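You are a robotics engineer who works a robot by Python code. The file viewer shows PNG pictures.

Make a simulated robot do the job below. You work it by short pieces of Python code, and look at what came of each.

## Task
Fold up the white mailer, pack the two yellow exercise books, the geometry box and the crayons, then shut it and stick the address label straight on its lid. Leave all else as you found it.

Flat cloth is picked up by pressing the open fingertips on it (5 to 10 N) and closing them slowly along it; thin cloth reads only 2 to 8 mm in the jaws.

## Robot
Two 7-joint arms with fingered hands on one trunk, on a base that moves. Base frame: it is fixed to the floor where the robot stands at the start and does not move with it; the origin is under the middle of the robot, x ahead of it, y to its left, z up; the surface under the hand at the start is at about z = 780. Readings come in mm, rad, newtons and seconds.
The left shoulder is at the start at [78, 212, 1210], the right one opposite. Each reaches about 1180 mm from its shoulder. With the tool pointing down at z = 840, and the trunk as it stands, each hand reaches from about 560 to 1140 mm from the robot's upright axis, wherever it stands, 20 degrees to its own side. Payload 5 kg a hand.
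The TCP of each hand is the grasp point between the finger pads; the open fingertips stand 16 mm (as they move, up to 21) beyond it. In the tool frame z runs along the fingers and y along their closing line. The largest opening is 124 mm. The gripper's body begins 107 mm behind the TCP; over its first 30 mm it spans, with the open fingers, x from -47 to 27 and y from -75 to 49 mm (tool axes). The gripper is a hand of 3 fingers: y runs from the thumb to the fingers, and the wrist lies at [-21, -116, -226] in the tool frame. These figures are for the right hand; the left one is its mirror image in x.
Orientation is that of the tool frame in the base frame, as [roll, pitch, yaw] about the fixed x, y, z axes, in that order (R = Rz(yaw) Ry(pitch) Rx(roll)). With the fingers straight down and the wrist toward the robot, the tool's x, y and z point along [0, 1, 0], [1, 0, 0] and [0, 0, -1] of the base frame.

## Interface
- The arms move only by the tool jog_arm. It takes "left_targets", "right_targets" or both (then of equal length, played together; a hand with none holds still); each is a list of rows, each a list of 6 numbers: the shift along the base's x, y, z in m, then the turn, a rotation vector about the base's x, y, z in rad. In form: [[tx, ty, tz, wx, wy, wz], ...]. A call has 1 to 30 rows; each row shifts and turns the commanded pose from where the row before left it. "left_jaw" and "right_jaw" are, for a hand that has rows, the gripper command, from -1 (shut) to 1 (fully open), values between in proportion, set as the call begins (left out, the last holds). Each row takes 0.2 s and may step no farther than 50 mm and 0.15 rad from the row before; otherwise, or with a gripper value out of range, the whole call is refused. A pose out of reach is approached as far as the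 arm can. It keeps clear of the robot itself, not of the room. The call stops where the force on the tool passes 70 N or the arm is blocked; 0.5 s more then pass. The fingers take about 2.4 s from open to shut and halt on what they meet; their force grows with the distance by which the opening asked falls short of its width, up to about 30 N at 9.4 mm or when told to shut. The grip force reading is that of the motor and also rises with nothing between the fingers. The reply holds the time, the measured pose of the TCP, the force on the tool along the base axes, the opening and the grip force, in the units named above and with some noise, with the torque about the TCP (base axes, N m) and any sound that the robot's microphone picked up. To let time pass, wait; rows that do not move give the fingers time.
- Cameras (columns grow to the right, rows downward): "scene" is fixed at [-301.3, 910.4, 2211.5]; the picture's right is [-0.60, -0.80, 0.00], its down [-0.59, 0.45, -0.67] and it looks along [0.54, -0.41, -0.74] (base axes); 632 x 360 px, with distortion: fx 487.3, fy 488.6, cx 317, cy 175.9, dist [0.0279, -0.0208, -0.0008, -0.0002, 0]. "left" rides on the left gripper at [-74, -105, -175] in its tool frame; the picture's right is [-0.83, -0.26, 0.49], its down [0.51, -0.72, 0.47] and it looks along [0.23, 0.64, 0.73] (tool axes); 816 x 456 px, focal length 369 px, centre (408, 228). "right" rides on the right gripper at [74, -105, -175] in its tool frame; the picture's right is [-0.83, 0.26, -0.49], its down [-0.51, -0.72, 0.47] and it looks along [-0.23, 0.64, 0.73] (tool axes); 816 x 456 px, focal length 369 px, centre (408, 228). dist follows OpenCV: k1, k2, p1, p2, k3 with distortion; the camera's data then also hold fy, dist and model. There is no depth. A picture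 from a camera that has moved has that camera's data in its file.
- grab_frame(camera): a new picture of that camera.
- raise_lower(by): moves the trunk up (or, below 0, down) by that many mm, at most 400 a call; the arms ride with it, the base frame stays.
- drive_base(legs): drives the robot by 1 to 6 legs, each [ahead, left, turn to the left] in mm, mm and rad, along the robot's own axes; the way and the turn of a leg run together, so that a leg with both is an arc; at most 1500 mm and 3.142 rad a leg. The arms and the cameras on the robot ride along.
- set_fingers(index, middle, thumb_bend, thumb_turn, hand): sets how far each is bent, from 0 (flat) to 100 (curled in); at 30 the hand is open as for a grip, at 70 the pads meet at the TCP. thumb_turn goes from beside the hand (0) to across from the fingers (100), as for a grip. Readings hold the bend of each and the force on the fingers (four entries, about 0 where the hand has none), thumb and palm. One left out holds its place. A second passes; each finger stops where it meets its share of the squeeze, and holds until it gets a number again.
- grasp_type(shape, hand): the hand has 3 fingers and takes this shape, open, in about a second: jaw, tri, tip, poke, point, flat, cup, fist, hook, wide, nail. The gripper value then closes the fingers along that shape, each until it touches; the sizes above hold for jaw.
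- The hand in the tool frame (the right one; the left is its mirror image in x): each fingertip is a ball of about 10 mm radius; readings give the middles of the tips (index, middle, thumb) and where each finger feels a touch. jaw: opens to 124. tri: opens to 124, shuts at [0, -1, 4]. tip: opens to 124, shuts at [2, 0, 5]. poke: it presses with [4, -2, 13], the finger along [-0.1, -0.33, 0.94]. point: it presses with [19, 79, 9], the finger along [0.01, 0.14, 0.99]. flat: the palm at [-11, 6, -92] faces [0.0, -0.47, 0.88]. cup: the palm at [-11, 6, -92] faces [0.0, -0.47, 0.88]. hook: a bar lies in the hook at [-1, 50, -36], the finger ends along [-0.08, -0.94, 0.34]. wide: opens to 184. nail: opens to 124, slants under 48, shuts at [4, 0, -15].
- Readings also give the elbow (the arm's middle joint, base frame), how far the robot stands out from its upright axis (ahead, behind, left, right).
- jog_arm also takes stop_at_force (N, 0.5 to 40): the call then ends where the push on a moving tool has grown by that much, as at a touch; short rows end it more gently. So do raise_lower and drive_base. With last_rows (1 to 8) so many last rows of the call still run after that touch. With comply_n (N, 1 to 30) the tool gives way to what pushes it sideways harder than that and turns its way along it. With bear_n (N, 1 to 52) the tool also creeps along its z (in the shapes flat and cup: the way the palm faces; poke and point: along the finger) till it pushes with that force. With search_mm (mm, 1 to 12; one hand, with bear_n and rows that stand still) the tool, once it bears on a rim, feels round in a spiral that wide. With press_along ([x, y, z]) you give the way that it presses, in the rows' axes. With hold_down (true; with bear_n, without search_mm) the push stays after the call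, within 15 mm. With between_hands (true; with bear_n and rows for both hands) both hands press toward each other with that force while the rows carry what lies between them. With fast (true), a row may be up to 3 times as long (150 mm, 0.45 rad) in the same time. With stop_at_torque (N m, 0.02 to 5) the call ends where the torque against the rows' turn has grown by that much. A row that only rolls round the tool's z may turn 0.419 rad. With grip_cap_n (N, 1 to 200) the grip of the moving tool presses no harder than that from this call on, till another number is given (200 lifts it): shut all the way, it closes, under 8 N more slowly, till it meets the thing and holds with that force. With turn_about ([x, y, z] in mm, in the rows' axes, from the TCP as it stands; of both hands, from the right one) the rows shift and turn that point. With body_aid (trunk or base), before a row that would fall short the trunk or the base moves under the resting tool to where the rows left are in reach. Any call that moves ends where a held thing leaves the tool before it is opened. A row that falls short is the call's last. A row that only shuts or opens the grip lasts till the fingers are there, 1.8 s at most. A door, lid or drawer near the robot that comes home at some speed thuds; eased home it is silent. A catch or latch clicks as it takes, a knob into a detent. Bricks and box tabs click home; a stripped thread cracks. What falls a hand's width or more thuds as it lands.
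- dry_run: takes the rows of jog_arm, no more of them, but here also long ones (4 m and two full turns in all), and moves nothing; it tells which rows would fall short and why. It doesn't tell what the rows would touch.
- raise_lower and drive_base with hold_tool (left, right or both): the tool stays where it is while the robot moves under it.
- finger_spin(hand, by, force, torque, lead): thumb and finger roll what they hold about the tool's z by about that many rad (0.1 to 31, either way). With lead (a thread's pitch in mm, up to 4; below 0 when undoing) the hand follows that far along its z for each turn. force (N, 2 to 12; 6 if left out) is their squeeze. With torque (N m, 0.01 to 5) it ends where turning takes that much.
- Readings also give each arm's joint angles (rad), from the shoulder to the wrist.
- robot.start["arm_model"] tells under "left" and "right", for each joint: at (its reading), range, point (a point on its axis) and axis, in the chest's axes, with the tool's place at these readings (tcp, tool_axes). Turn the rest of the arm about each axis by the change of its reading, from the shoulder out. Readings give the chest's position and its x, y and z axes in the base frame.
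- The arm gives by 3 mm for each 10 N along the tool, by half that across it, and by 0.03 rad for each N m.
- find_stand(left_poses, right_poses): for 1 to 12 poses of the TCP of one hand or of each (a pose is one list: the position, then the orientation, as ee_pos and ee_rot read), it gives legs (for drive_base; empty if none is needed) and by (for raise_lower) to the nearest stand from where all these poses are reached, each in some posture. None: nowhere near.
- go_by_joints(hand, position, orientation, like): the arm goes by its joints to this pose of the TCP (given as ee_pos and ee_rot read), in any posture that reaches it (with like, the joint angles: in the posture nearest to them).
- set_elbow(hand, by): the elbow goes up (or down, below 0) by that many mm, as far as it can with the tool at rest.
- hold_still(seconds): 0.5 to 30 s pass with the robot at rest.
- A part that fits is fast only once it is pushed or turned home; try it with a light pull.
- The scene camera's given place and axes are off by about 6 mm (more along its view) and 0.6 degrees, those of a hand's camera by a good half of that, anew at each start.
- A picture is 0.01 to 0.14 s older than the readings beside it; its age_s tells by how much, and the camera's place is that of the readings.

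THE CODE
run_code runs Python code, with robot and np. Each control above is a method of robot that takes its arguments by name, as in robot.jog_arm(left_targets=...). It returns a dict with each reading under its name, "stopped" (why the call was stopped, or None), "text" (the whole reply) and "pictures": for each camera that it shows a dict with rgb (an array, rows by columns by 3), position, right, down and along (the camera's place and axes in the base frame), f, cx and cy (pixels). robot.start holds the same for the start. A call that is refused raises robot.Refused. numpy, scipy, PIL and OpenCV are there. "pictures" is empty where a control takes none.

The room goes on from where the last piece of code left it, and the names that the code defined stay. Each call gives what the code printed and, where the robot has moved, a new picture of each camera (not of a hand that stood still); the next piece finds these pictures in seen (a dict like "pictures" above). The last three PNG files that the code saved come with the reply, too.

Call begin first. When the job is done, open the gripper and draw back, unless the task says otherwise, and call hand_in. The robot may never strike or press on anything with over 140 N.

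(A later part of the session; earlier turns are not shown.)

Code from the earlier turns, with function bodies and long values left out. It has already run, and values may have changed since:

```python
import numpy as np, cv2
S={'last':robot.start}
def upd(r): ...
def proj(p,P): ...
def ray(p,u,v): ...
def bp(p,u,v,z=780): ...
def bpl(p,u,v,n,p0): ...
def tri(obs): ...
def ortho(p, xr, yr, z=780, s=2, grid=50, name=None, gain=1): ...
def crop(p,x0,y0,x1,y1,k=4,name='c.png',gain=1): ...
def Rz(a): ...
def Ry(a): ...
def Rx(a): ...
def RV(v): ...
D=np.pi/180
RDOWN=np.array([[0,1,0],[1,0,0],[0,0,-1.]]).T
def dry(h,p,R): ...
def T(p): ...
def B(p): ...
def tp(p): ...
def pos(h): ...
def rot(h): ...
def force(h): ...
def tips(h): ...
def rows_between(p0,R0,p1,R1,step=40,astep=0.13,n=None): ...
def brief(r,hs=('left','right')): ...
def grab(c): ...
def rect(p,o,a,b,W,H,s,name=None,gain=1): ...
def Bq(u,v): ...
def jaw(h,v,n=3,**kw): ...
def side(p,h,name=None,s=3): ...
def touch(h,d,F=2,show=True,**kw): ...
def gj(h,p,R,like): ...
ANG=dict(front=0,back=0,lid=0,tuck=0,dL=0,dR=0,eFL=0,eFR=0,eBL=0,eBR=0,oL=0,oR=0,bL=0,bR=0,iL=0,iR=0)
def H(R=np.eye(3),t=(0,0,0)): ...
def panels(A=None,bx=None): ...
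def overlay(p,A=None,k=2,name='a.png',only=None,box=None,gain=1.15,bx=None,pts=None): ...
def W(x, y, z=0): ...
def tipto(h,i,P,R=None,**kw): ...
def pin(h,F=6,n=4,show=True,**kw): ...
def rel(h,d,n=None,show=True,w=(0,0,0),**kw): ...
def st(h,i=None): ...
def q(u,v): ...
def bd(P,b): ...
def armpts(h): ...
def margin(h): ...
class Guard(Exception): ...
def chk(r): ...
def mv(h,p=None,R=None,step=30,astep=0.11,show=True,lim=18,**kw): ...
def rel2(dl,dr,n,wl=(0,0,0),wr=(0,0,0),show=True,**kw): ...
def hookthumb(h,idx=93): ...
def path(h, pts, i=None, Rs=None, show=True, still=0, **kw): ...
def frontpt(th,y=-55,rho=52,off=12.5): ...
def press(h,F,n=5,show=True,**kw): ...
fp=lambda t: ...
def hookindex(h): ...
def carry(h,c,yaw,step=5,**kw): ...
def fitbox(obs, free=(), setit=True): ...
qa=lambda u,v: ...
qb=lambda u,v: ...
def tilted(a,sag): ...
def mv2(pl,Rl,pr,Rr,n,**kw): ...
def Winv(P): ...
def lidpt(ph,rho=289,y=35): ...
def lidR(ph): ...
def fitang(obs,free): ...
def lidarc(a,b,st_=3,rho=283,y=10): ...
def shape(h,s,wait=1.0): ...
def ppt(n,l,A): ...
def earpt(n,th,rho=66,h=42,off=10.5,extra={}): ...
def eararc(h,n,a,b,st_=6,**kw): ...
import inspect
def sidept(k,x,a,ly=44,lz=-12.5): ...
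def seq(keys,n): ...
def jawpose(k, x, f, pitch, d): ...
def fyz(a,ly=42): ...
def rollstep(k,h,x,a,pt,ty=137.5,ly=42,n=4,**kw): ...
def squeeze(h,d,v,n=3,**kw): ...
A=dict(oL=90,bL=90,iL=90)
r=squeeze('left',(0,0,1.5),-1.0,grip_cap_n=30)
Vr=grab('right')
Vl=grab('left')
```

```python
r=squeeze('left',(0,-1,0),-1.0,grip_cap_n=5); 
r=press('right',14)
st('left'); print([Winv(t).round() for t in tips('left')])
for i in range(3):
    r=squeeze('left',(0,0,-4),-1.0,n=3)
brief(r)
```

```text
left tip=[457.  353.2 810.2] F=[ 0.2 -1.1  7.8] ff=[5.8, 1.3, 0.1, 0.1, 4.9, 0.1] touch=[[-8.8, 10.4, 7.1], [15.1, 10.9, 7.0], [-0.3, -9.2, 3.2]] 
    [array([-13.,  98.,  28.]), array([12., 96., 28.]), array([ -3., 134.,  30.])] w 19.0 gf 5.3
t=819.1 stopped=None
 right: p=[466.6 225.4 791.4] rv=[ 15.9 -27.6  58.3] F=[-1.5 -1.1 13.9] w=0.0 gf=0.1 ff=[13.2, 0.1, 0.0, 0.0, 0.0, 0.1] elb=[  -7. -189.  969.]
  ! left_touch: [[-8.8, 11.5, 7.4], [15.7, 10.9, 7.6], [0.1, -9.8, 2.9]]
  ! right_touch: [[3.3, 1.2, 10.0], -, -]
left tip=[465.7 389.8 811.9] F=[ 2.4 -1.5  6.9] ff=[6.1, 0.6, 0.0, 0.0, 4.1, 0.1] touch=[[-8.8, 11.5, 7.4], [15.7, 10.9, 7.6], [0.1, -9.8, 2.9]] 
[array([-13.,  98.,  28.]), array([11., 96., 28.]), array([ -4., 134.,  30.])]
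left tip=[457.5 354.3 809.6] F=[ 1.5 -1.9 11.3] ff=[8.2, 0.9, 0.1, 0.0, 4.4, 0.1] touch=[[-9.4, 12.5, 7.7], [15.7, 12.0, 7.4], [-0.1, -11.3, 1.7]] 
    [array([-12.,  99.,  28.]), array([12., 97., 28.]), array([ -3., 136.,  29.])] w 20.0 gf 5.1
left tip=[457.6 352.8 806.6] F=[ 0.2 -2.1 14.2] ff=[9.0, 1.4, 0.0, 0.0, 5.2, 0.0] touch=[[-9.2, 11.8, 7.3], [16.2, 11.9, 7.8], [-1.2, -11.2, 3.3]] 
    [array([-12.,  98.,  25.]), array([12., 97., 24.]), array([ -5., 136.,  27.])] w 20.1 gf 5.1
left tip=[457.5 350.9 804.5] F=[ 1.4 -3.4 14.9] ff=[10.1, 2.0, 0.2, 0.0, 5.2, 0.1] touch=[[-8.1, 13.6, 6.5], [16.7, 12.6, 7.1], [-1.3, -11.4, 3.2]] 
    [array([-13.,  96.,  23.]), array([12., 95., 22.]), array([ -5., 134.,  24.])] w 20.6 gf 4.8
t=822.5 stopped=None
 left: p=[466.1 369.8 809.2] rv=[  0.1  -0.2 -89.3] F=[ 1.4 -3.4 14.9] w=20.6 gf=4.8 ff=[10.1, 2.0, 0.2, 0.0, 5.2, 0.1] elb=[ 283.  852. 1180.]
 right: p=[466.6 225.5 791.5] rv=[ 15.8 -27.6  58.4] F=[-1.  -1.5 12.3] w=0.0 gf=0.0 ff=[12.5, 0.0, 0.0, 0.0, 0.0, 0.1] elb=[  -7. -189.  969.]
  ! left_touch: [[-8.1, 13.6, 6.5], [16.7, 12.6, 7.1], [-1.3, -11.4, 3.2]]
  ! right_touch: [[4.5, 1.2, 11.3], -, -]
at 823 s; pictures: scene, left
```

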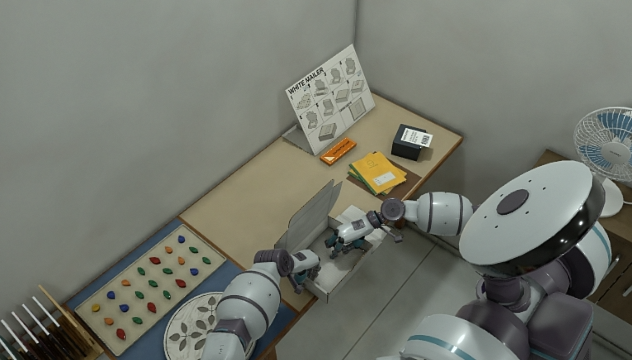

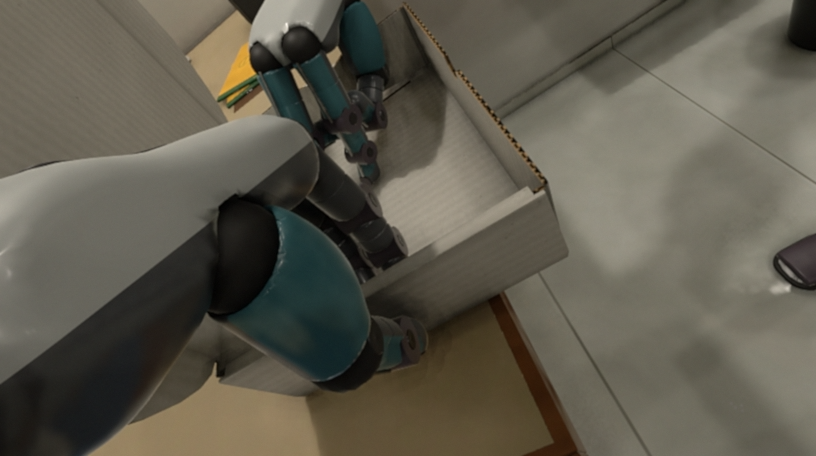

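```python
r=squeeze('left',(0,1,4),-1.0,grip_cap_n=200)
r=squeeze('left',(0,1,3),-1.0)
brief(r)
r=squeeze('left',(0,0.5,2),-1.0)
brief(r)
Vr=grab('right');crop(Vr,220,30,500,260,4,'b.png',1.3)
```

```text
left tip=[457.4 353.2 804. ] F=[ 0.4 -1.7  4.4] ff=[19.5, 6.6, 0.1, 0.0, 23.8, 0.0] touch=[[-8.5, 11.1, 6.4], [15.6, 10.7, 6.8], [-0.4, -8.4, 1.6]] 
    [array([-13.,  98.,  22.]), array([11., 98., 23.]), array([ -5., 133.,  24.])] w 19.2 gf 30.0
left tip=[457.  357.8 805.1] F=[ 2.6 -1.2  0.9] ff=[17.8, 5.6, 0.0, 0.0, 21.8, 0.0] touch=[[-7.6, 10.9, 4.6], [15.2, 10.4, 5.3], [-0.4, -7.9, 1.5]] 
    [array([-13., 103.,  23.]), array([ 10., 101.,  22.]), array([ -5., 136.,  24.])] w 18.1 gf 30.5
t=824.7 stopped=None
 left: p=[464.8 374.8 808. ] rv=[  0.   -0.1 -89.3] F=[ 2.6 -1.2  0.9] w=18.1 gf=30.5 ff=[17.8, 5.6, 0.0, 0.0, 21.8, 0.0] elb=[ 285.  856. 1184.]
 right: p=[465.5 225.4 791.9] rv=[ 15.9 -27.6  58.4] F=[-2.7 -1.  12. ] w=0.0 gf=0.0 ff=[12.9, 0.1, 0.1, 0.0, 0.0, 0.0] elb=[  -7. -188.  970.]
  ! left_touch: [[-7.6, 10.9, 4.6], [15.2, 10.4, 5.3], [-0.4, -7.9, 1.5]]
  ! right_touch: [[4.1, -0.1, 10.1], -, -]
left tip=[456.7 360.5 805.4] F=[1.7 1.2 0.1] ff=[16.3, 4.4, 0.0, 0.0, 21.8, 0.0] touch=[[-9.0, 6.9, 3.9], [16.3, 7.0, 4.1], [-0.4, -6.5, 2.2]] 
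    [array([-13., 105.,  23.]), array([ 12., 105.,  24.]), array([ -5., 133.,  25.])] w 14.4 gf 30.3
t=826.5 stopped=None
 left: p=[465.5 374.9 809.4] rv=[  0.1   0.2 -89.2] F=[1.7 1.2 0.1] w=14.4 gf=30.3 ff=[16.3, 4.4, 0.0, 0.0, 21.8, 0.0] elb=[ 287.  856. 1187.]
 right: p=[465.3 225.4 792. ] rv=[ 15.9 -27.6  58.4] F=[-2.  -0.9 14.7] w=0.0 gf=0.1 ff=[14.7, 0.1, 0.1, 0.0, 0.0, 0.0] elb=[  -7. -187.  969.]
  ! left_touch: [[-9.0, 6.9, 3.9], [16.3, 7.0, 4.1], [-0.4, -6.5, 2.2]]
  ! right_touch: [[3.8, 0.4, 10.1], -, -]
at 827 s; pictures: scene, left, b.png
```

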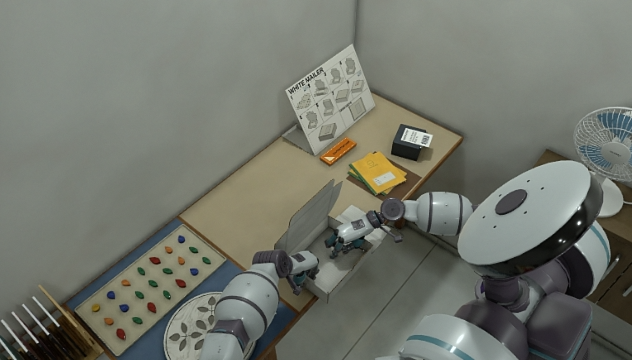

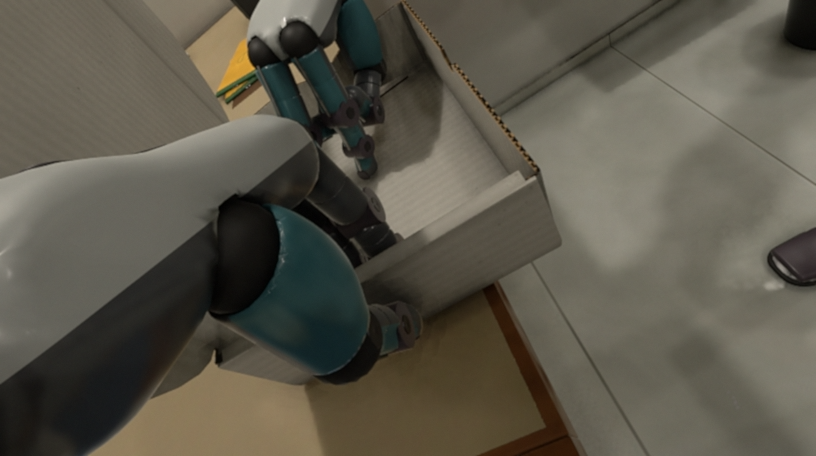

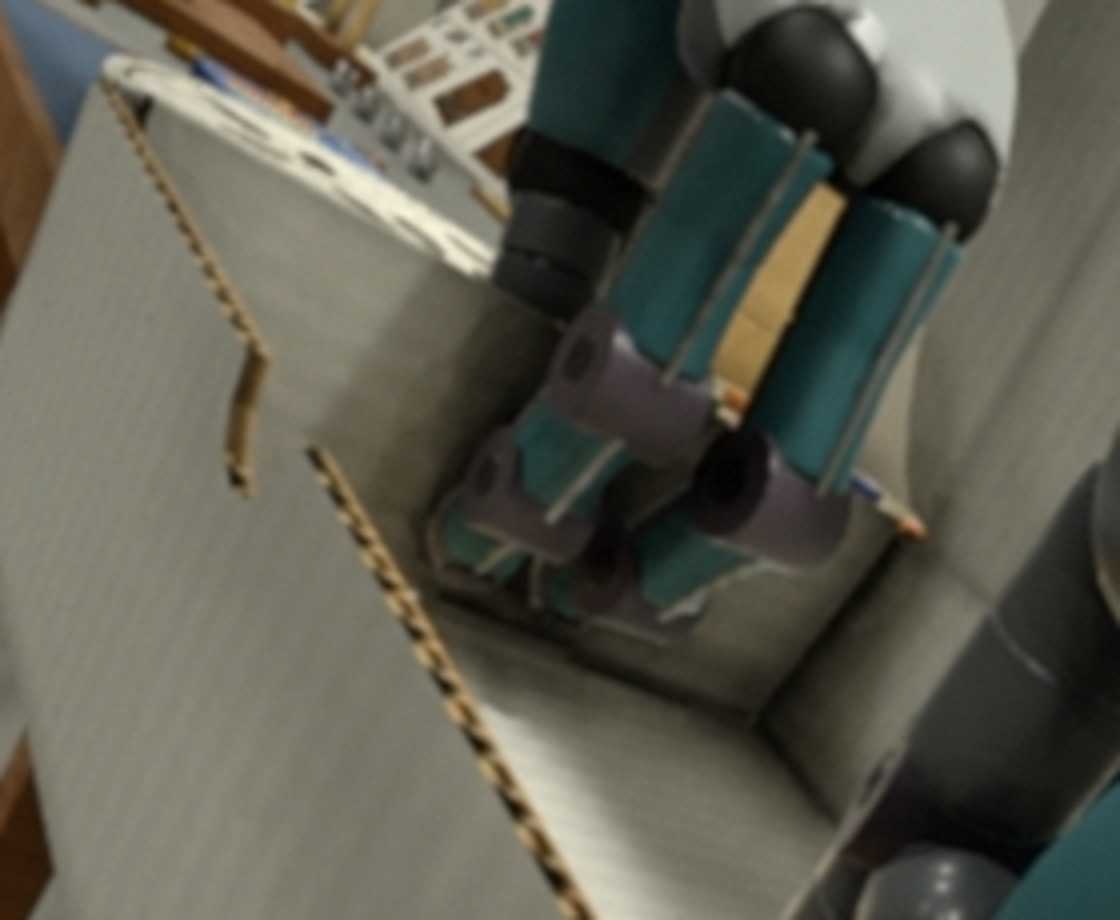

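```python
print(S['last']['text'][-400:])
r=squeeze('left',(0,0.5,2),-1.0); brief(r)
r=rel('left',(0,0,0),n=4,w=(-0.08,0,0)); brief(r)
r=upd(robot.hold_still(seconds=1.0)); brief(r)
Vr=grab('right');crop(Vr,220,30,500,260,4,'b.png',1.3)
```

```text
.641, -0.579, -0.984]
right_elbow: [34.0, -183.8, 968.7]
left joints allow a turn about the tool's z of: [2.793, -3.142]
trunk travel left (down, up): [-494.0, 69.0]
robot x, y, heading: [-211.1, 322.1, 0.222]
stands out: [686.0, 260.0, 583.0, 644.0]
chest position: [-177.6, 329.8, 1313.9]
chest axes: [[0.9145, 0.2045, -0.3491], [-0.2183, 0.9759, -0.0002], [0.3406, 0.0764, 0.9371]]
stops so far: 2
left tip=[458.2 365.  806.1] F=[0.3 2.5 0.3] ff=[15.1, 5.6, 0.0, 0.0, 23.0, 0.0] touch=[[-7.5, 4.7, 3.3], [15.2, 4.5, 2.8], [-0.1, -4.0, 2.1]] 
    [array([-12., 110.,  24.]), array([ 10., 108.,  25.]), array([ -5., 133.,  26.])] w 11.6 gf 29.8
t=827.9 stopped=None
 left: p=[465.  377.  809.3] rv=[  0.2   0.3 -89.3] F=[0.3 2.5 0.3] w=11.6 gf=29.8 ff=[15.1, 5.6, 0.0, 0.0, 23.0, 0.0] elb=[ 285.  856. 1185.]
 right: p=[466.4 225.2 793.5] rv=[ 15.8 -27.6  58.4] F=[-1.3 -1.4 14.8] w=0.0 gf=0.1 ff=[15.5, 0.0, 0.0, 0.0, 0.0, 0.1] elb=[  -7. -187.  969.]
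  ! left_touch: [[-7.5, 4.7, 3.3], [15.2, 4.5, 2.8], [-0.1, -4.0, 2.1]]
  ! right_touch: [[4.2, 0.9, 10.4], -, -]
left tip=[465.1 388.5 808.9] F=[ 0.3  4.5 -1. ] ff=[14.1, 5.9, 0.0, 0.0, 24.7, 0.1] touch=[[-7.5, 4.3, 2.9], [14.8, 4.5, 2.4], [0.1, -3.6, 2.4]] 
t=829.0 stopped=None
 left: p=[465.6 376.7 811.4] rv=[ -3.3  -3.  -89.1] F=[ 0.3  4.5 -1. ] w=11.2 gf=29.5 ff=[14.1, 5.9, 0.0, 0.0, 24.7, 0.1] elb=[ 269.  866. 1172.]
 right: p=[466.5 225.1 793.7] rv=[ 15.8 -27.6  58.4] F=[-1.2 -2.1 15.8] w=0.0 gf=0.1 ff=[15.9, 0.0, 0.1, 0.0, 0.1, 0.0] elb=[  -7. -187.  969.]
  ! left_touch: [[-7.5, 4.3, 2.9], [14.8, 4.5, 2.4], [0.1, -3.6, 2.4]]
  ! right_touch: [[3.8, -0.5, 10.1], -, -]
t=830.0 stopped=None
 left: p=[465.6 376.7 811.2] rv=[ -3.3  -3.  -89.1] F=[ 1.   4.9 -0.7] w=11.2 gf=30.4 ff=[14.2, 5.8, 0.1, 0.0, 24.7, 0.0] elb=[ 269.  866. 1172.]
 right: p=[466.5 225.1 793.6] rv=[ 15.8 -27.6  58.4] F=[-1.9 -2.9 15.3] w=0.0 gf=0.0 ff=[16.2, 0.0, 0.1, 0.0, 0.0, 0.0] elb=[  -7. -187.  969.]
  ! left_touch: [[-7.7, 5.0, 3.0], [15.0, 4.7, 1.9], [-0.2, -4.7, 2.1]]
  ! right_touch: [[3.6, 0.9, 9.8], -, -]
at 830 s; pictures: scene, left, b.png
```

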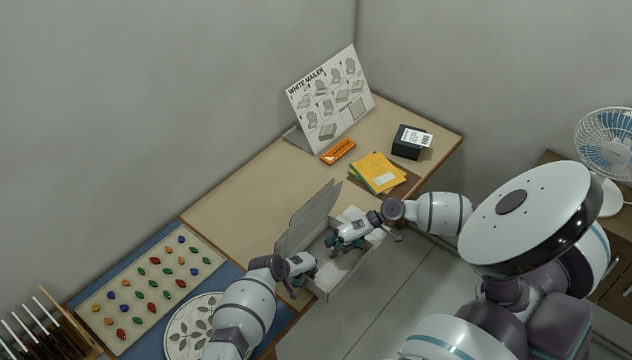

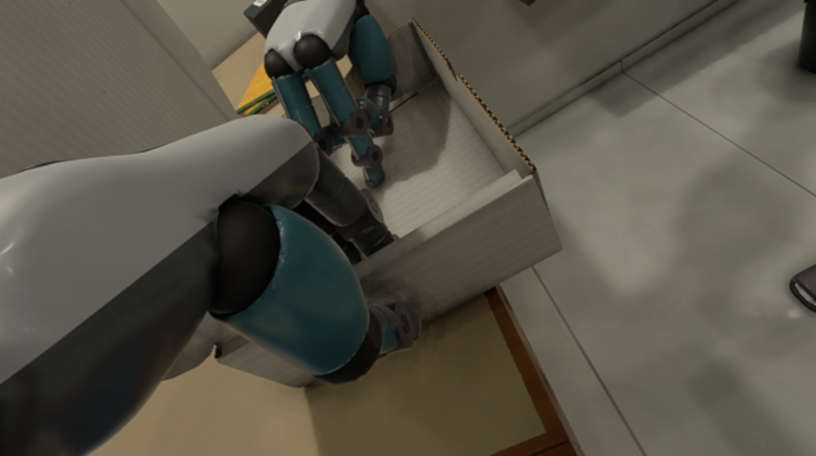

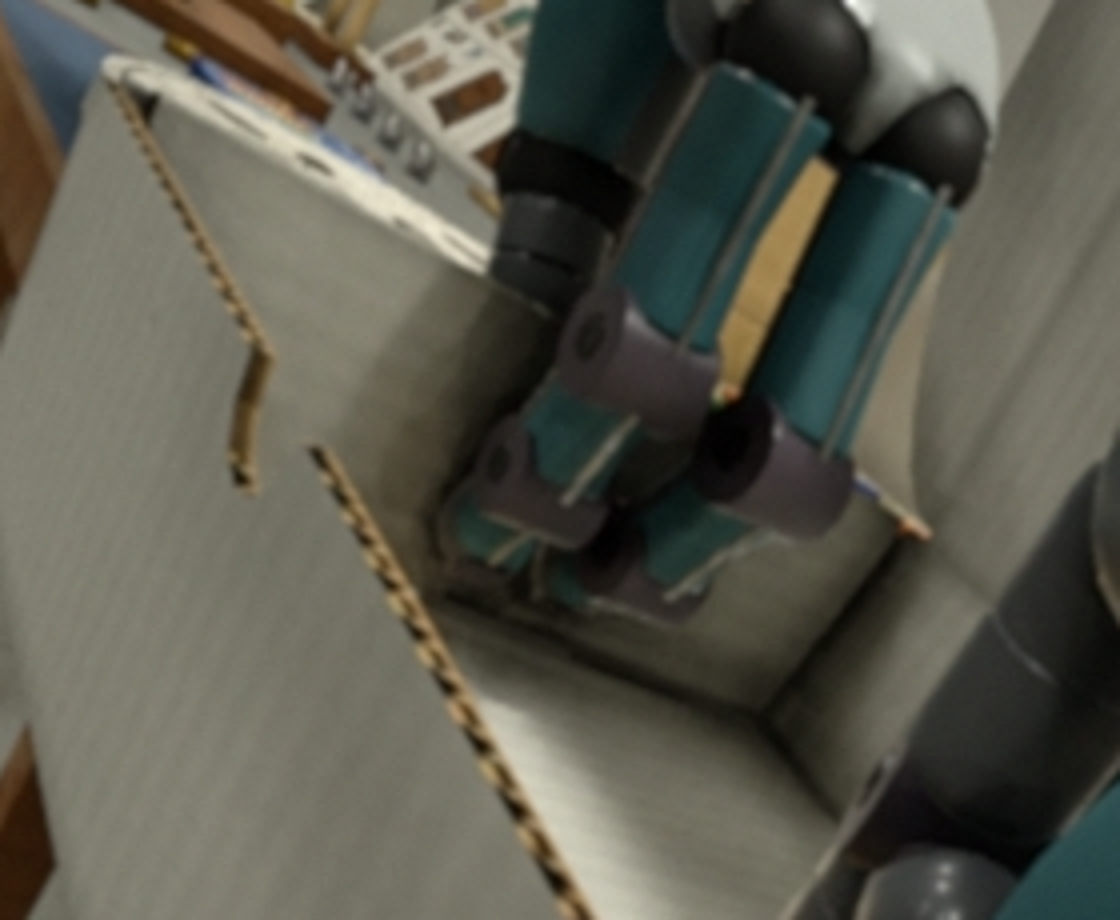

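```python
def snd(r):
    ks=[k for k in r.keys() if k not in KEYS0]
    return {k:r[k] for k in ks}
KEYS0=set(S['last'].keys()); print(sorted(KEYS0))
r=rel('left',(0,1,-2),n=4,w=(0.08,0,0)); brief(r); print(snd(r))
r=rel('left',(0,0,-4),n=4,w=(0.05,0,0)); brief(r); print(snd(r))
r=upd(robot.hold_still(seconds=0.5)); print(snd(r))
Vr=grab('right');crop(Vr,220,30,500,260,4,'b.png',1.3)
```

```text
['chest axes', 'chest position', 'left_bend', 'left_contact_force', 'left_ee_pos', 'left_ee_rot', 'left_elbow', 'left_finger forces', 'left_fingertips', 'left_ft_torque', 'left_grasp_force', 'left_grip_width', 'left_joint angles', 'left_mean force', 'left_shape', 'left_touch', 'pictures', 'right_bend', 'right_contact_force', 'right_ee_pos', 'right_ee_rot', 'right_elbow', 'right_finger forces', 'right_fingertips', 'right_ft_torque', 'right_grasp_force', 'right_grip_width', 'right_joint angles', 'right_mean force', 'right_shape', 'right_touch', 'robot x, y, heading', 'stands out', 'stopped', 'stops so far', 'text', 'time', 'trunk travel left (down, up)']
left tip=[463.5 387.1 808.9] F=[ 1.4 -0.3 -1. ] ff=[15.7, 7.2, 0.0, 0.1, 22.3, 0.1] touch=[[-8.0, 5.6, 4.3], [16.3, 5.0, 3.4], [0.2, -4.6, 2.1]] 
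t=831.9 stopped=None
 left: p=[464.2 375.9 810.8] rv=[  0.2   0.1 -89.4] F=[ 1.4 -0.3 -1. ] w=10.4 gf=29.8 ff=[15.7, 7.2, 0.0, 0.1, 22.3, 0.1] elb=[ 285.  859. 1186.]
 right: p=[466.2 225.1 793.8] rv=[ 15.9 -27.7  58.3] F=[-2.  -1.4 17. ] w=0.0 gf=0.1 ff=[16.5, 0.1, 0.1, 0.1, 0.0, 0.1] elb=[  -7. -187.  969.]
  ! left_touch: [[-8.0, 5.6, 4.3], [16.3, 5.0, 3.4], [0.2, -4.6, 2.1]]
  ! right_touch: [[4.0, 0.7, 9.5], -, -]
{"left joints allow a turn about the tool's z of": [2.793, -3.142]}
left tip=[464.8 388.9 807. ] F=[ 1.  -1.3 -0.6] ff=[16.2, 7.8, 0.1, 0.0, 22.0, 0.0] touch=[[-8.5, 5.8, 3.9], [16.0, 5.4, 3.1], [0.3, -3.8, 1.9]] 
t=833.1 stopped=None
 left: p=[464.2 376.5 808.4] rv=[  2.3   2.2 -89.3] F=[ 1.  -1.3 -0.6] w=10.3 gf=29.8 ff=[16.2, 7.8, 0.1, 0.0, 22.0, 0.0] elb=[ 292.  849. 1190.]
 right: p=[465.  225.8 792.4] rv=[ 15.9 -27.7  58.4] F=[-1.2 -0.7 13.5] w=0.0 gf=0.0 ff=[14.3, 0.0, 0.0, 0.0, 0.0, 0.1] elb=[  -7. -187.  969.]
  ! left_touch: [[-8.5, 5.8, 3.9], [16.0, 5.4, 3.1], [0.3, -3.8, 1.9]]
  ! right_touch: [[4.1, 0.7, 10.0], -, -]
{"left joints allow a turn about the tool's z of": [2.793, -2.967]}
{}
at 834 s; pictures: scene, left, b.png
```

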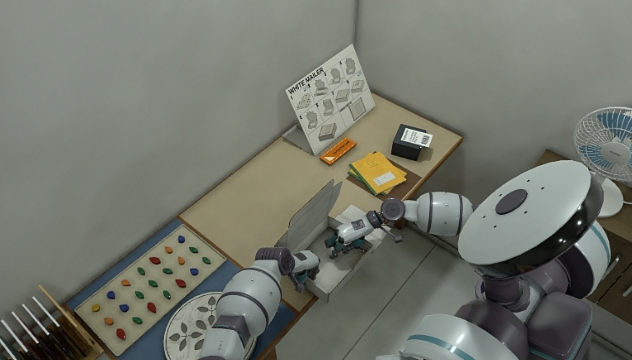

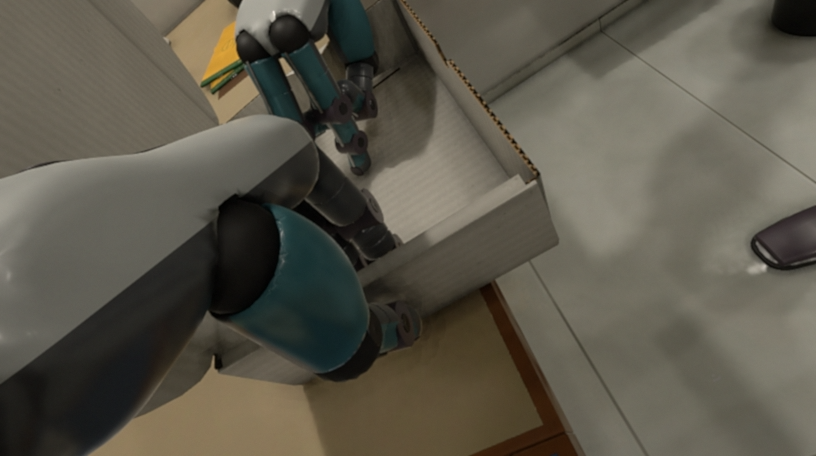

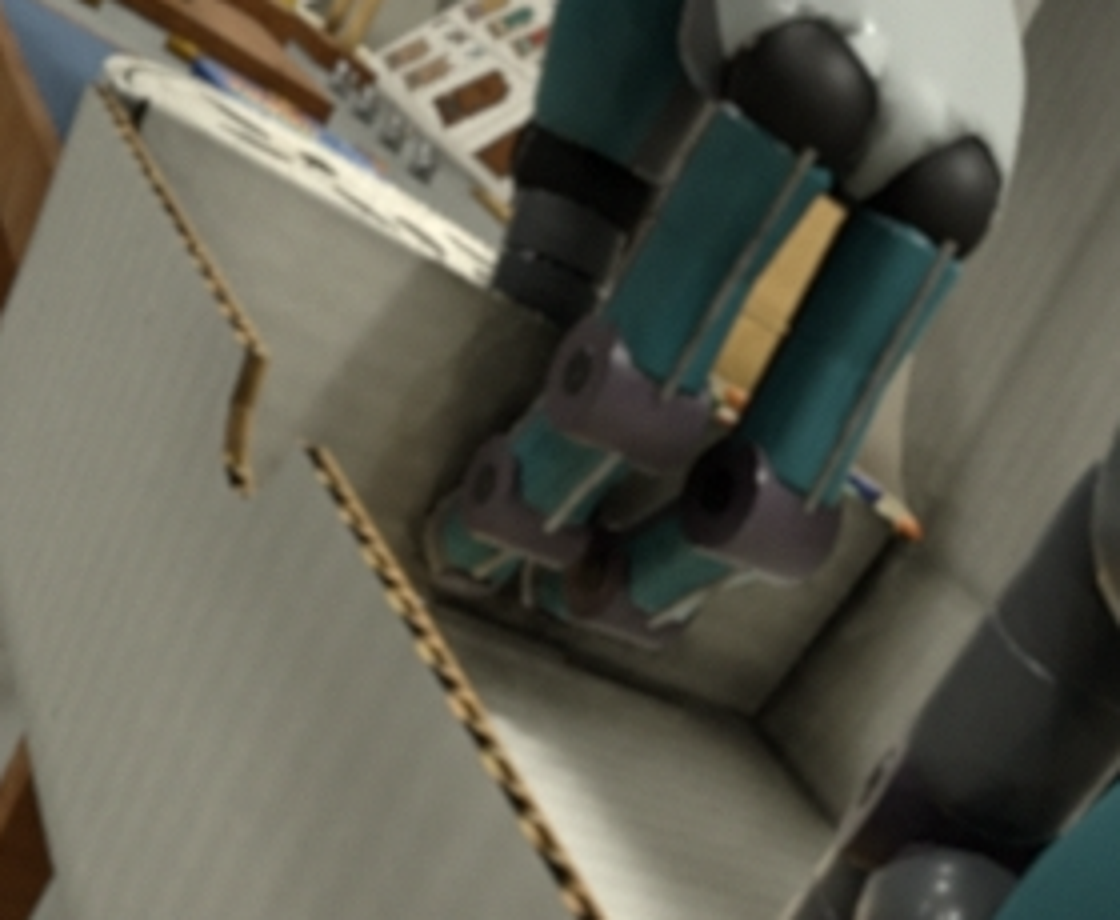

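```python
KN=KEYS0|{"left joints allow a turn about the tool's z of","right joints allow a turn about the tool's z of"}
def upd(r):
    S['last']=r
    for l in r['text'].split('\n'):
        if l.split(':')[0] not in KN and not l.startswith('stopped'): print('   >>',l)
    return r
r=rel('left',(0,0,-5),n=4,w=(-0.04,0,0)); 
r=rel('left',(0,0,-3),n=4); brief(r)
r=squeeze('left',(0,0,0),-1.0,grip_cap_n=4)
r=squeeze('left',(0,0,2),-0.65)
Vr=grab('right');crop(Vr,220,30,500,260,4,'b.png',1.3)
```

```text
left tip=[462.5 388.2 806. ] F=[1.3 2.5 7.9] ff=[15.8, 8.0, 0.0, 0.0, 26.9, 0.0] touch=[[-9.5, 4.2, 3.9], [15.5, 5.1, 3.3], [-0.9, -4.9, 2.0]] 
   >> heard: click, click
left tip=[462.6 388.3 805.5] F=[ 1.2  3.6 15.1] ff=[16.5, 8.4, 0.0, 0.1, 28.3, 0.1] touch=[[-10.7, 4.7, 4.0], [14.1, 5.5, 2.6], [-1.6, -5.3, 1.1]]  heard: click, click
t=835.6 stopped=None
 left: p=[464.2 376.  807.4] rv=[  0.4   0.4 -89.2] F=[ 1.2  3.6 15.1] w=10.0 gf=30.0 ff=[16.5, 8.4, 0.0, 0.1, 28.3, 0.1] elb=[ 287.  854. 1183.]
 right: p=[464.6 225.8 792.4] rv=[ 15.8 -27.7  58.3] F=[ 0.1 -1.  13.3] w=0.0 gf=0.1 ff=[13.0, 0.1, 0.1, 0.1, 0.0, 0.0] elb=[  -6. -184.  970.]
  ! left_touch: [[-10.7, 4.7, 4.0], [14.1, 5.5, 2.6], [-1.6, -5.3, 1.1]]
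  ! right_touch: [[3.6, 1.3, 9.9], -, -]
  ! heard: click, click
   >> heard: click, click
left tip=[455.4 363.9 798.4] F=[-0.4  0.8  3.1] ff=[2.0, 0.4, 0.0, 0.0, 2.9, 0.0] touch=[[-9.5, 5.1, 3.8], [15.5, 5.1, 2.5], [-1.4, -5.1, 3.8]]  heard: click, click
    [array([-14., 109.,  16.]), array([  9., 108.,  18.]), array([ -7., 136.,  18.])] w 11.3 gf 4.3
left tip=[455.7 355.9 795.6] F=[ 0.2 -0.1  0.6] ff=[0.0, 0.0, 0.0, 0.1, 0.0, 0.0] touch=None 
    [array([-14., 101.,  14.]), array([  9., 101.,  15.]), array([ -6., 144.,  15.])] w 21.4 gf 0.1
at 840 s; pictures: scene, left, b.png
```

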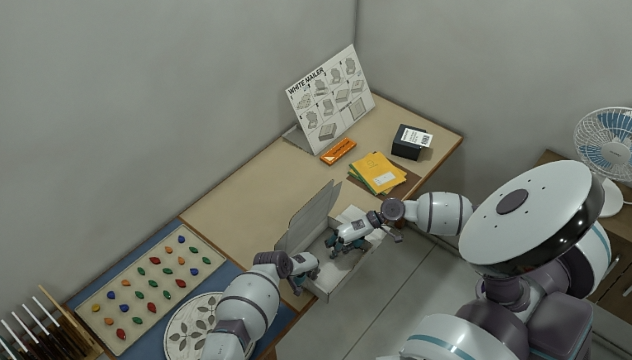

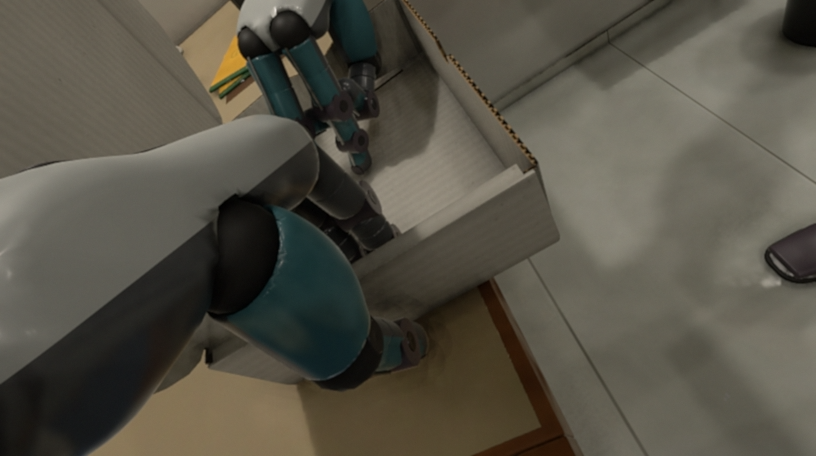

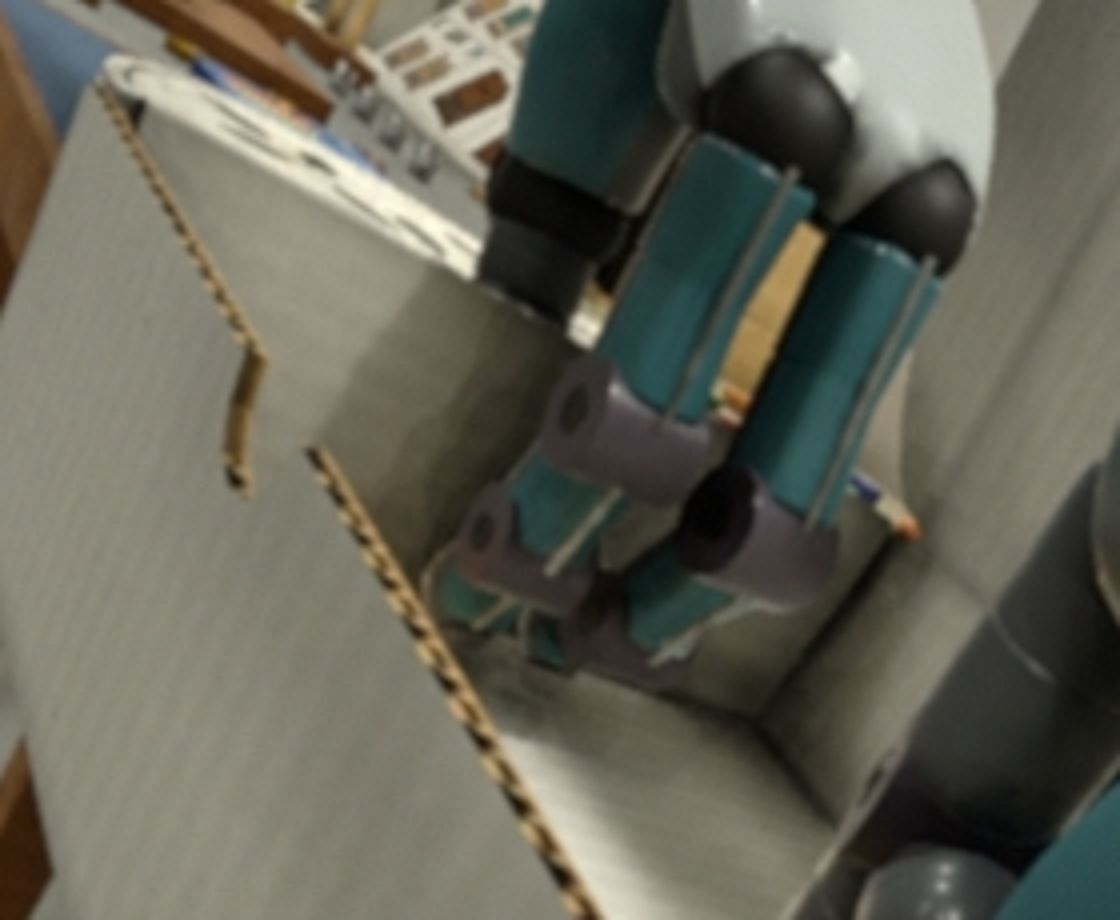

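```python
r=jaw('left',-0.3)
rel('left',(0,0,75),n=5)
ANG.update(oL=90,bL=90,iL=90,eFL=90,eBL=90)
mv('left',pos('left')+[0,20,50],Rz(-90*D)@Ry(-10*D)@RDOWN)
Vl=grab('left');Vr=grab('right');crop(Vr,220,30,500,260,4,'b.png',1.3);overlay(Vl,ANG,2,'a.png')
```

```text
left tip=[464.5 408.2 873.6] F=[-0.1 -0.4  0.1] ff=[0.0, 0.0, 0.0, 0.0, 0.0, 0.0] touch=None 
t=843.2 stopped=None
 left: p=[464.4 397.3 925.5] rv=[ -7.4  -7.6 -89.9] F=[-0.9 -0.1  0.5] w=43.9 gf=0.1 ff=[0.0, 0.0, 0.0, 0.0, 0.0, 0.0] elb=[ 245.  911. 1215.]
  ! right_touch: [[3.7, 1.2, 10.2], -, -]
   margin 293 table
at 843 s; pictures: scene, left, b.png, a.png
```

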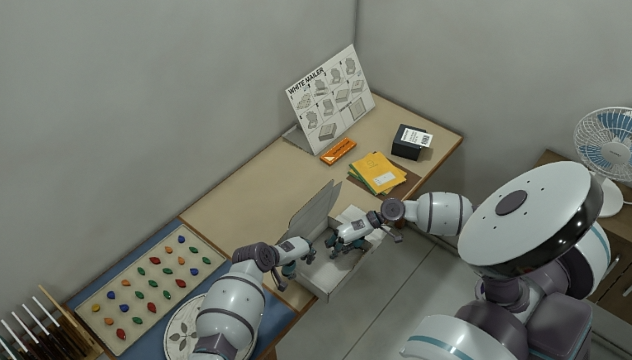

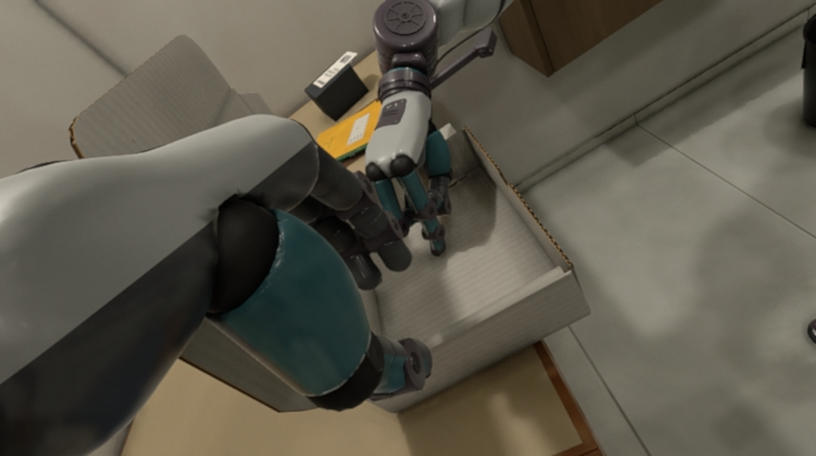

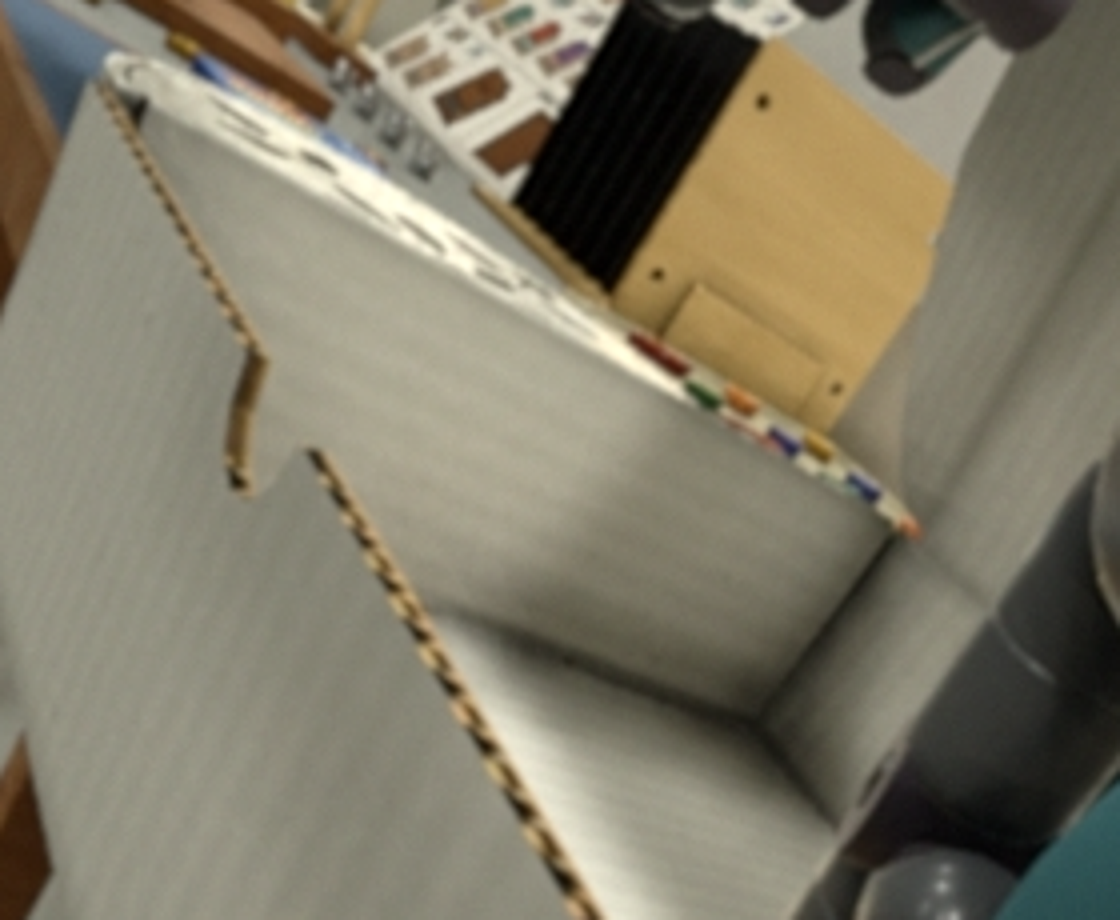

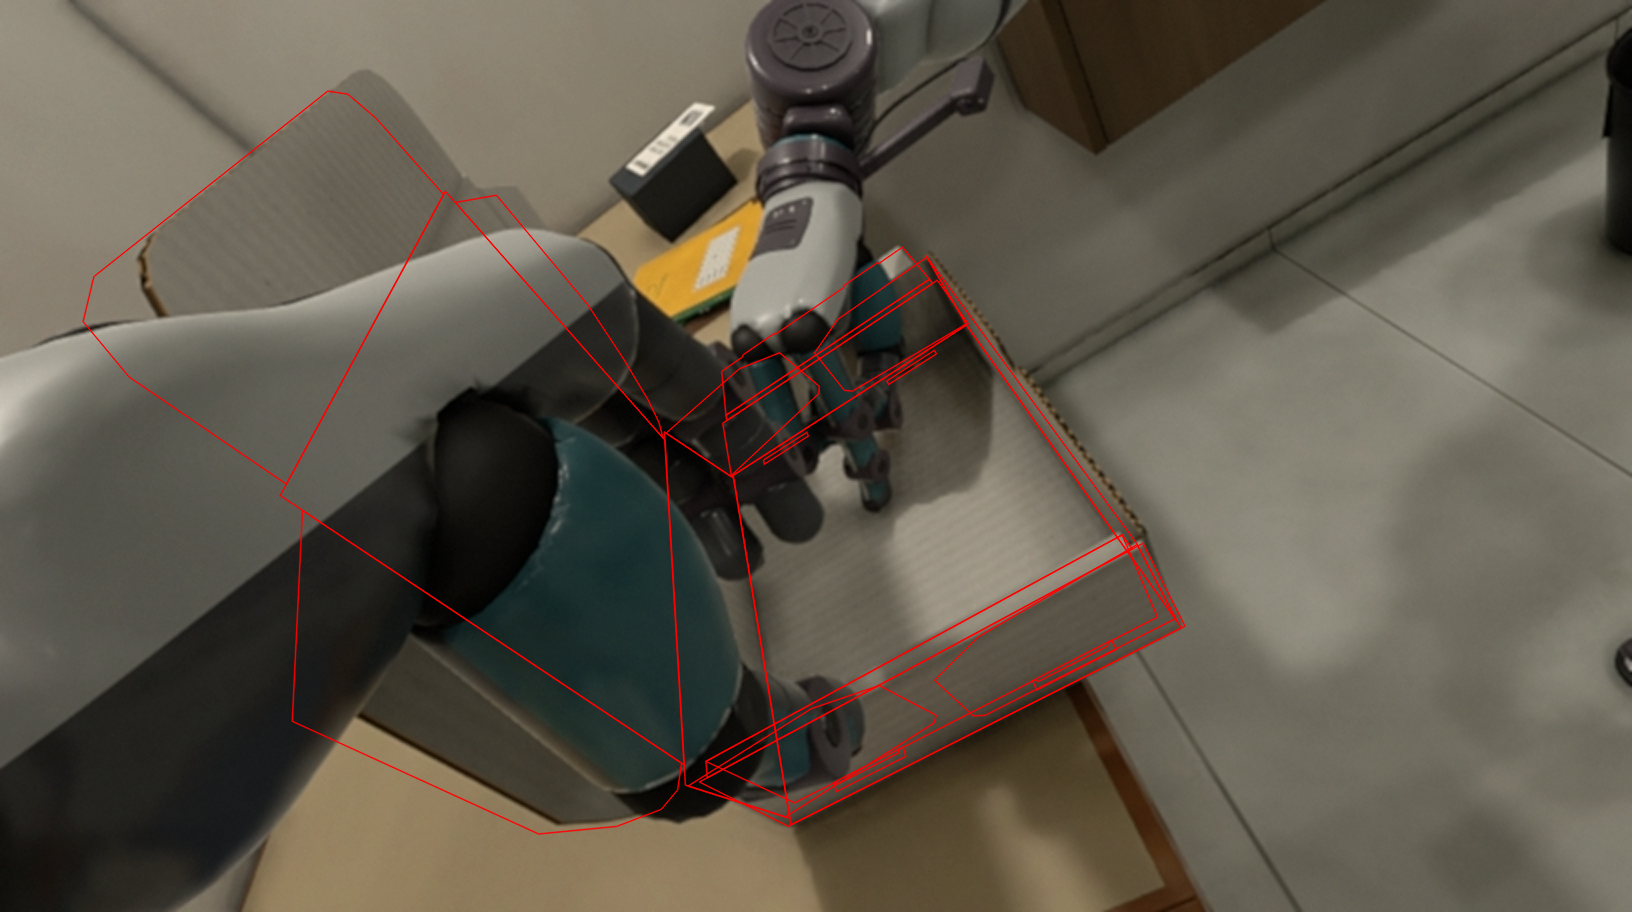

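```python
ANG.update(back=86,front=87)
RW=Rz(-89.3*D)@Ry(-3*D)@RDOWN
mv('left',(460,376.5,880),RW,show=False)
mv('left',(460,376.5,822),RW,step=15,stop_at_force=6)
r=jaw('left',-1,n=4,grip_cap_n=25); r=upd(robot.hold_still(seconds=1.0)); brief(r)
r=rel('left',(0,0,-4),n=3)
rel('right',(0,0,12),n=6); rel('right',(0,-10,90),n=4)
brief(S['last'])
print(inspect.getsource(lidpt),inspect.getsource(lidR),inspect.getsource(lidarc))
```

```text
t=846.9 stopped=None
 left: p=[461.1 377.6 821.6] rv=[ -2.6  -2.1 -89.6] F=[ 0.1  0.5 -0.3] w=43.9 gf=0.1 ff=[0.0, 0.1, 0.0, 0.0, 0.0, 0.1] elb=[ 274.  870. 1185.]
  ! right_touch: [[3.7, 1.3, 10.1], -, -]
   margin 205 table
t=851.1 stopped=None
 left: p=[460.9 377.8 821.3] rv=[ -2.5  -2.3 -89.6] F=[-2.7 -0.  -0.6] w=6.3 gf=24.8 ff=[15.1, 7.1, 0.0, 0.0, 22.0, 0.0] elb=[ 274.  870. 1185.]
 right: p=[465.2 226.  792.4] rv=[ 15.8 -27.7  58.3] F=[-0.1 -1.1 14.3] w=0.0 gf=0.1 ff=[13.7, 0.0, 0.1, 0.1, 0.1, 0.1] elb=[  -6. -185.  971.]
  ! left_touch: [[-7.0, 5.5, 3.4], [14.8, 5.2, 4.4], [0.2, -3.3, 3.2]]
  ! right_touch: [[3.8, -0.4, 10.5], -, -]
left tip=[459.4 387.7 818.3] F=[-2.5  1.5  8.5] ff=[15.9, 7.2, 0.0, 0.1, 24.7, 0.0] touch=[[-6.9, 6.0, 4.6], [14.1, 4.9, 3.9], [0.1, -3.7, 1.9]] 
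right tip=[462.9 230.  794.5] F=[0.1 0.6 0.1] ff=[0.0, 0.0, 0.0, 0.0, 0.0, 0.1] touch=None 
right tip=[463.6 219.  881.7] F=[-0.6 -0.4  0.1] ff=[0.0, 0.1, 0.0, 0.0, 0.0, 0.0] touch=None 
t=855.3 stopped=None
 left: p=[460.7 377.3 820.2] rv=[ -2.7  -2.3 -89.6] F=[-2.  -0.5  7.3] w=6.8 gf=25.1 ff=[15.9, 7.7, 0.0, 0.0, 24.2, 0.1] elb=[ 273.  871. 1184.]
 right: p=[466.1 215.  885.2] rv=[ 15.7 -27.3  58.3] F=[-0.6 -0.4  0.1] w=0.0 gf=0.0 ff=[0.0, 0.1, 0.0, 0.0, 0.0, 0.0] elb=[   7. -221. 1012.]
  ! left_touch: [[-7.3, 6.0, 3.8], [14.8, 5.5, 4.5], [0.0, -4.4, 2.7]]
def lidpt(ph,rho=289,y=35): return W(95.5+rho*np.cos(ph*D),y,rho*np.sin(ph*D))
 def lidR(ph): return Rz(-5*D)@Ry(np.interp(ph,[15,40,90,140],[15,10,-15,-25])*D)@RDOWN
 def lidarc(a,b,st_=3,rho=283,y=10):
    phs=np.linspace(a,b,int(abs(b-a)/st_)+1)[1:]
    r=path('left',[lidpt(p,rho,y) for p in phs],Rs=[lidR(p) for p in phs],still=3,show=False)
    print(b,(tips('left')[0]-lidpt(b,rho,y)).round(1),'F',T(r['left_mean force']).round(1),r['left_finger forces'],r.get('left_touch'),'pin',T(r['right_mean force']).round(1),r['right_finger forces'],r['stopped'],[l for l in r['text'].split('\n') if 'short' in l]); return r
at 855 s; pictures: scene, right, left
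```

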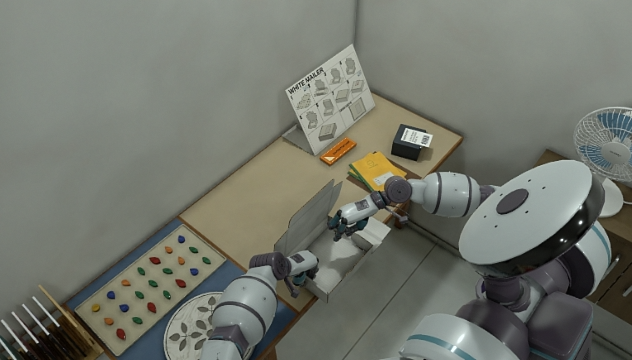

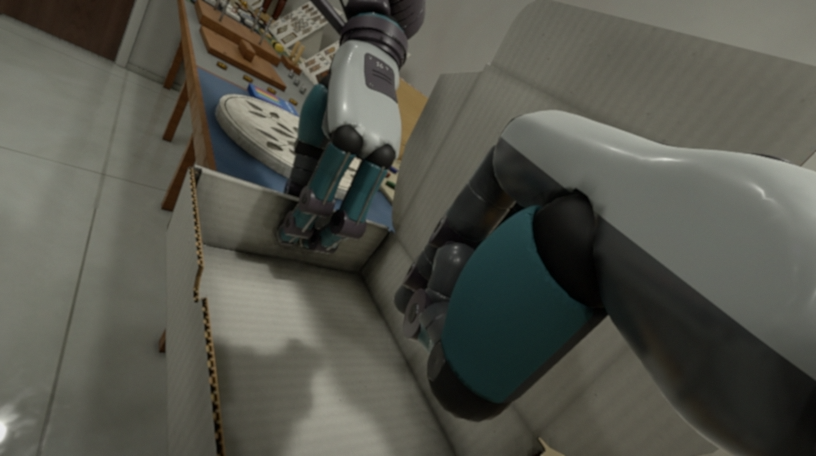

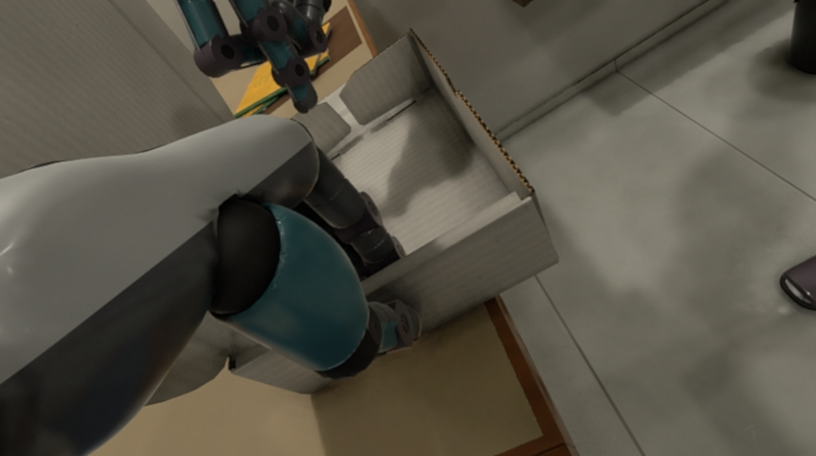

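```python
def lp(a,s=150,y=-15,z=12): return ppt('lid',(s,y,z),{'lid':a})
def lR(a): return Rz(20*D)@Ry(np.interp(a,[-50,15],[-30,-55])*D)@RDOWN
S['iright']=0
tipto('right',0,lp(15)+[-45,-10,0],lR(15))
for a0,a1 in ((20,0),(0,-20),(-20,-35),(-35,-48)):
    aa=np.linspace(a0,a1,6)[1:]
    r=path('right',[lp(a) for a in aa],Rs=[lR(a) for a in aa],still=2); print(a1,T(r['right_mean force']).round(1),T(r['left_mean force']).round(1),margin('right'))
Vl=grab('left');overlay(Vl,dict(lid=-48),2,'a.png')
```

```text
t=858.8 stopped=None
 right: p=[484.  226.6 994.4] rv=[  9.5 -54.7  18.6] F=[-0.6 -0.4 -0.8] w=0.0 gf=0.1 ff=[0.0, 0.0, 0.0, 0.0, 0.0, 0.1] elb=[-136.   18.  848.]
  ! left_touch: [[-9.3, 5.3, 2.9], [17.4, 5.5, 3.0], [-0.1, -4.4, 3.6]]
   margin 239 table
right tip=[569.5 245.4 995.8] F=[-0.4  1.   1. ] ff=[0.6, 0.0, 0.0, 0.1, 0.0, 0.0] touch=[[-2.4, 3.4, 12.7], None, None] 
0 [-0.4 -0.  -0.2] [0.  0.4 7.5] (np.float64(199.41134763623882), 'table')
right tip=[624.8 241.1 989.1] F=[-1.5 -0.4 -0.7] ff=[1.5, 0.0, 0.0, 0.1, 0.1, 0.0] touch=[[-3.6, 5.1, 14.4], None, None] 
-20 [-1.1  0.6  0.3] [0.2 0.1 8. ] (np.float64(181.5042556658425), 'table')
right tip=[656.4 242.7 968.4] F=[-0.5  0.1  0.9] ff=[1.3, 0.1, 0.0, 0.0, 0.1, 0.0] touch=[[-3.5, 4.0, 12.8], None, None] 
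-35 [-1.3 -0.2  0.2] [-0.4 -0.2  7.1] (np.float64(171.0522288807422), 'table')
right tip=[682.1 244.8 947.9] F=[-1.6  0.5  0.1] ff=[1.7, 0.0, 0.0, 0.0, 0.0, 0.0] touch=[[-3.5, 4.9, 13.3], None, None] 
-48 [-1.   0.7  0.6] [-0.4 -0.2  6.9] (np.float64(154.2956800960587), 'table')
at 865 s; pictures: scene, right, a.png
```

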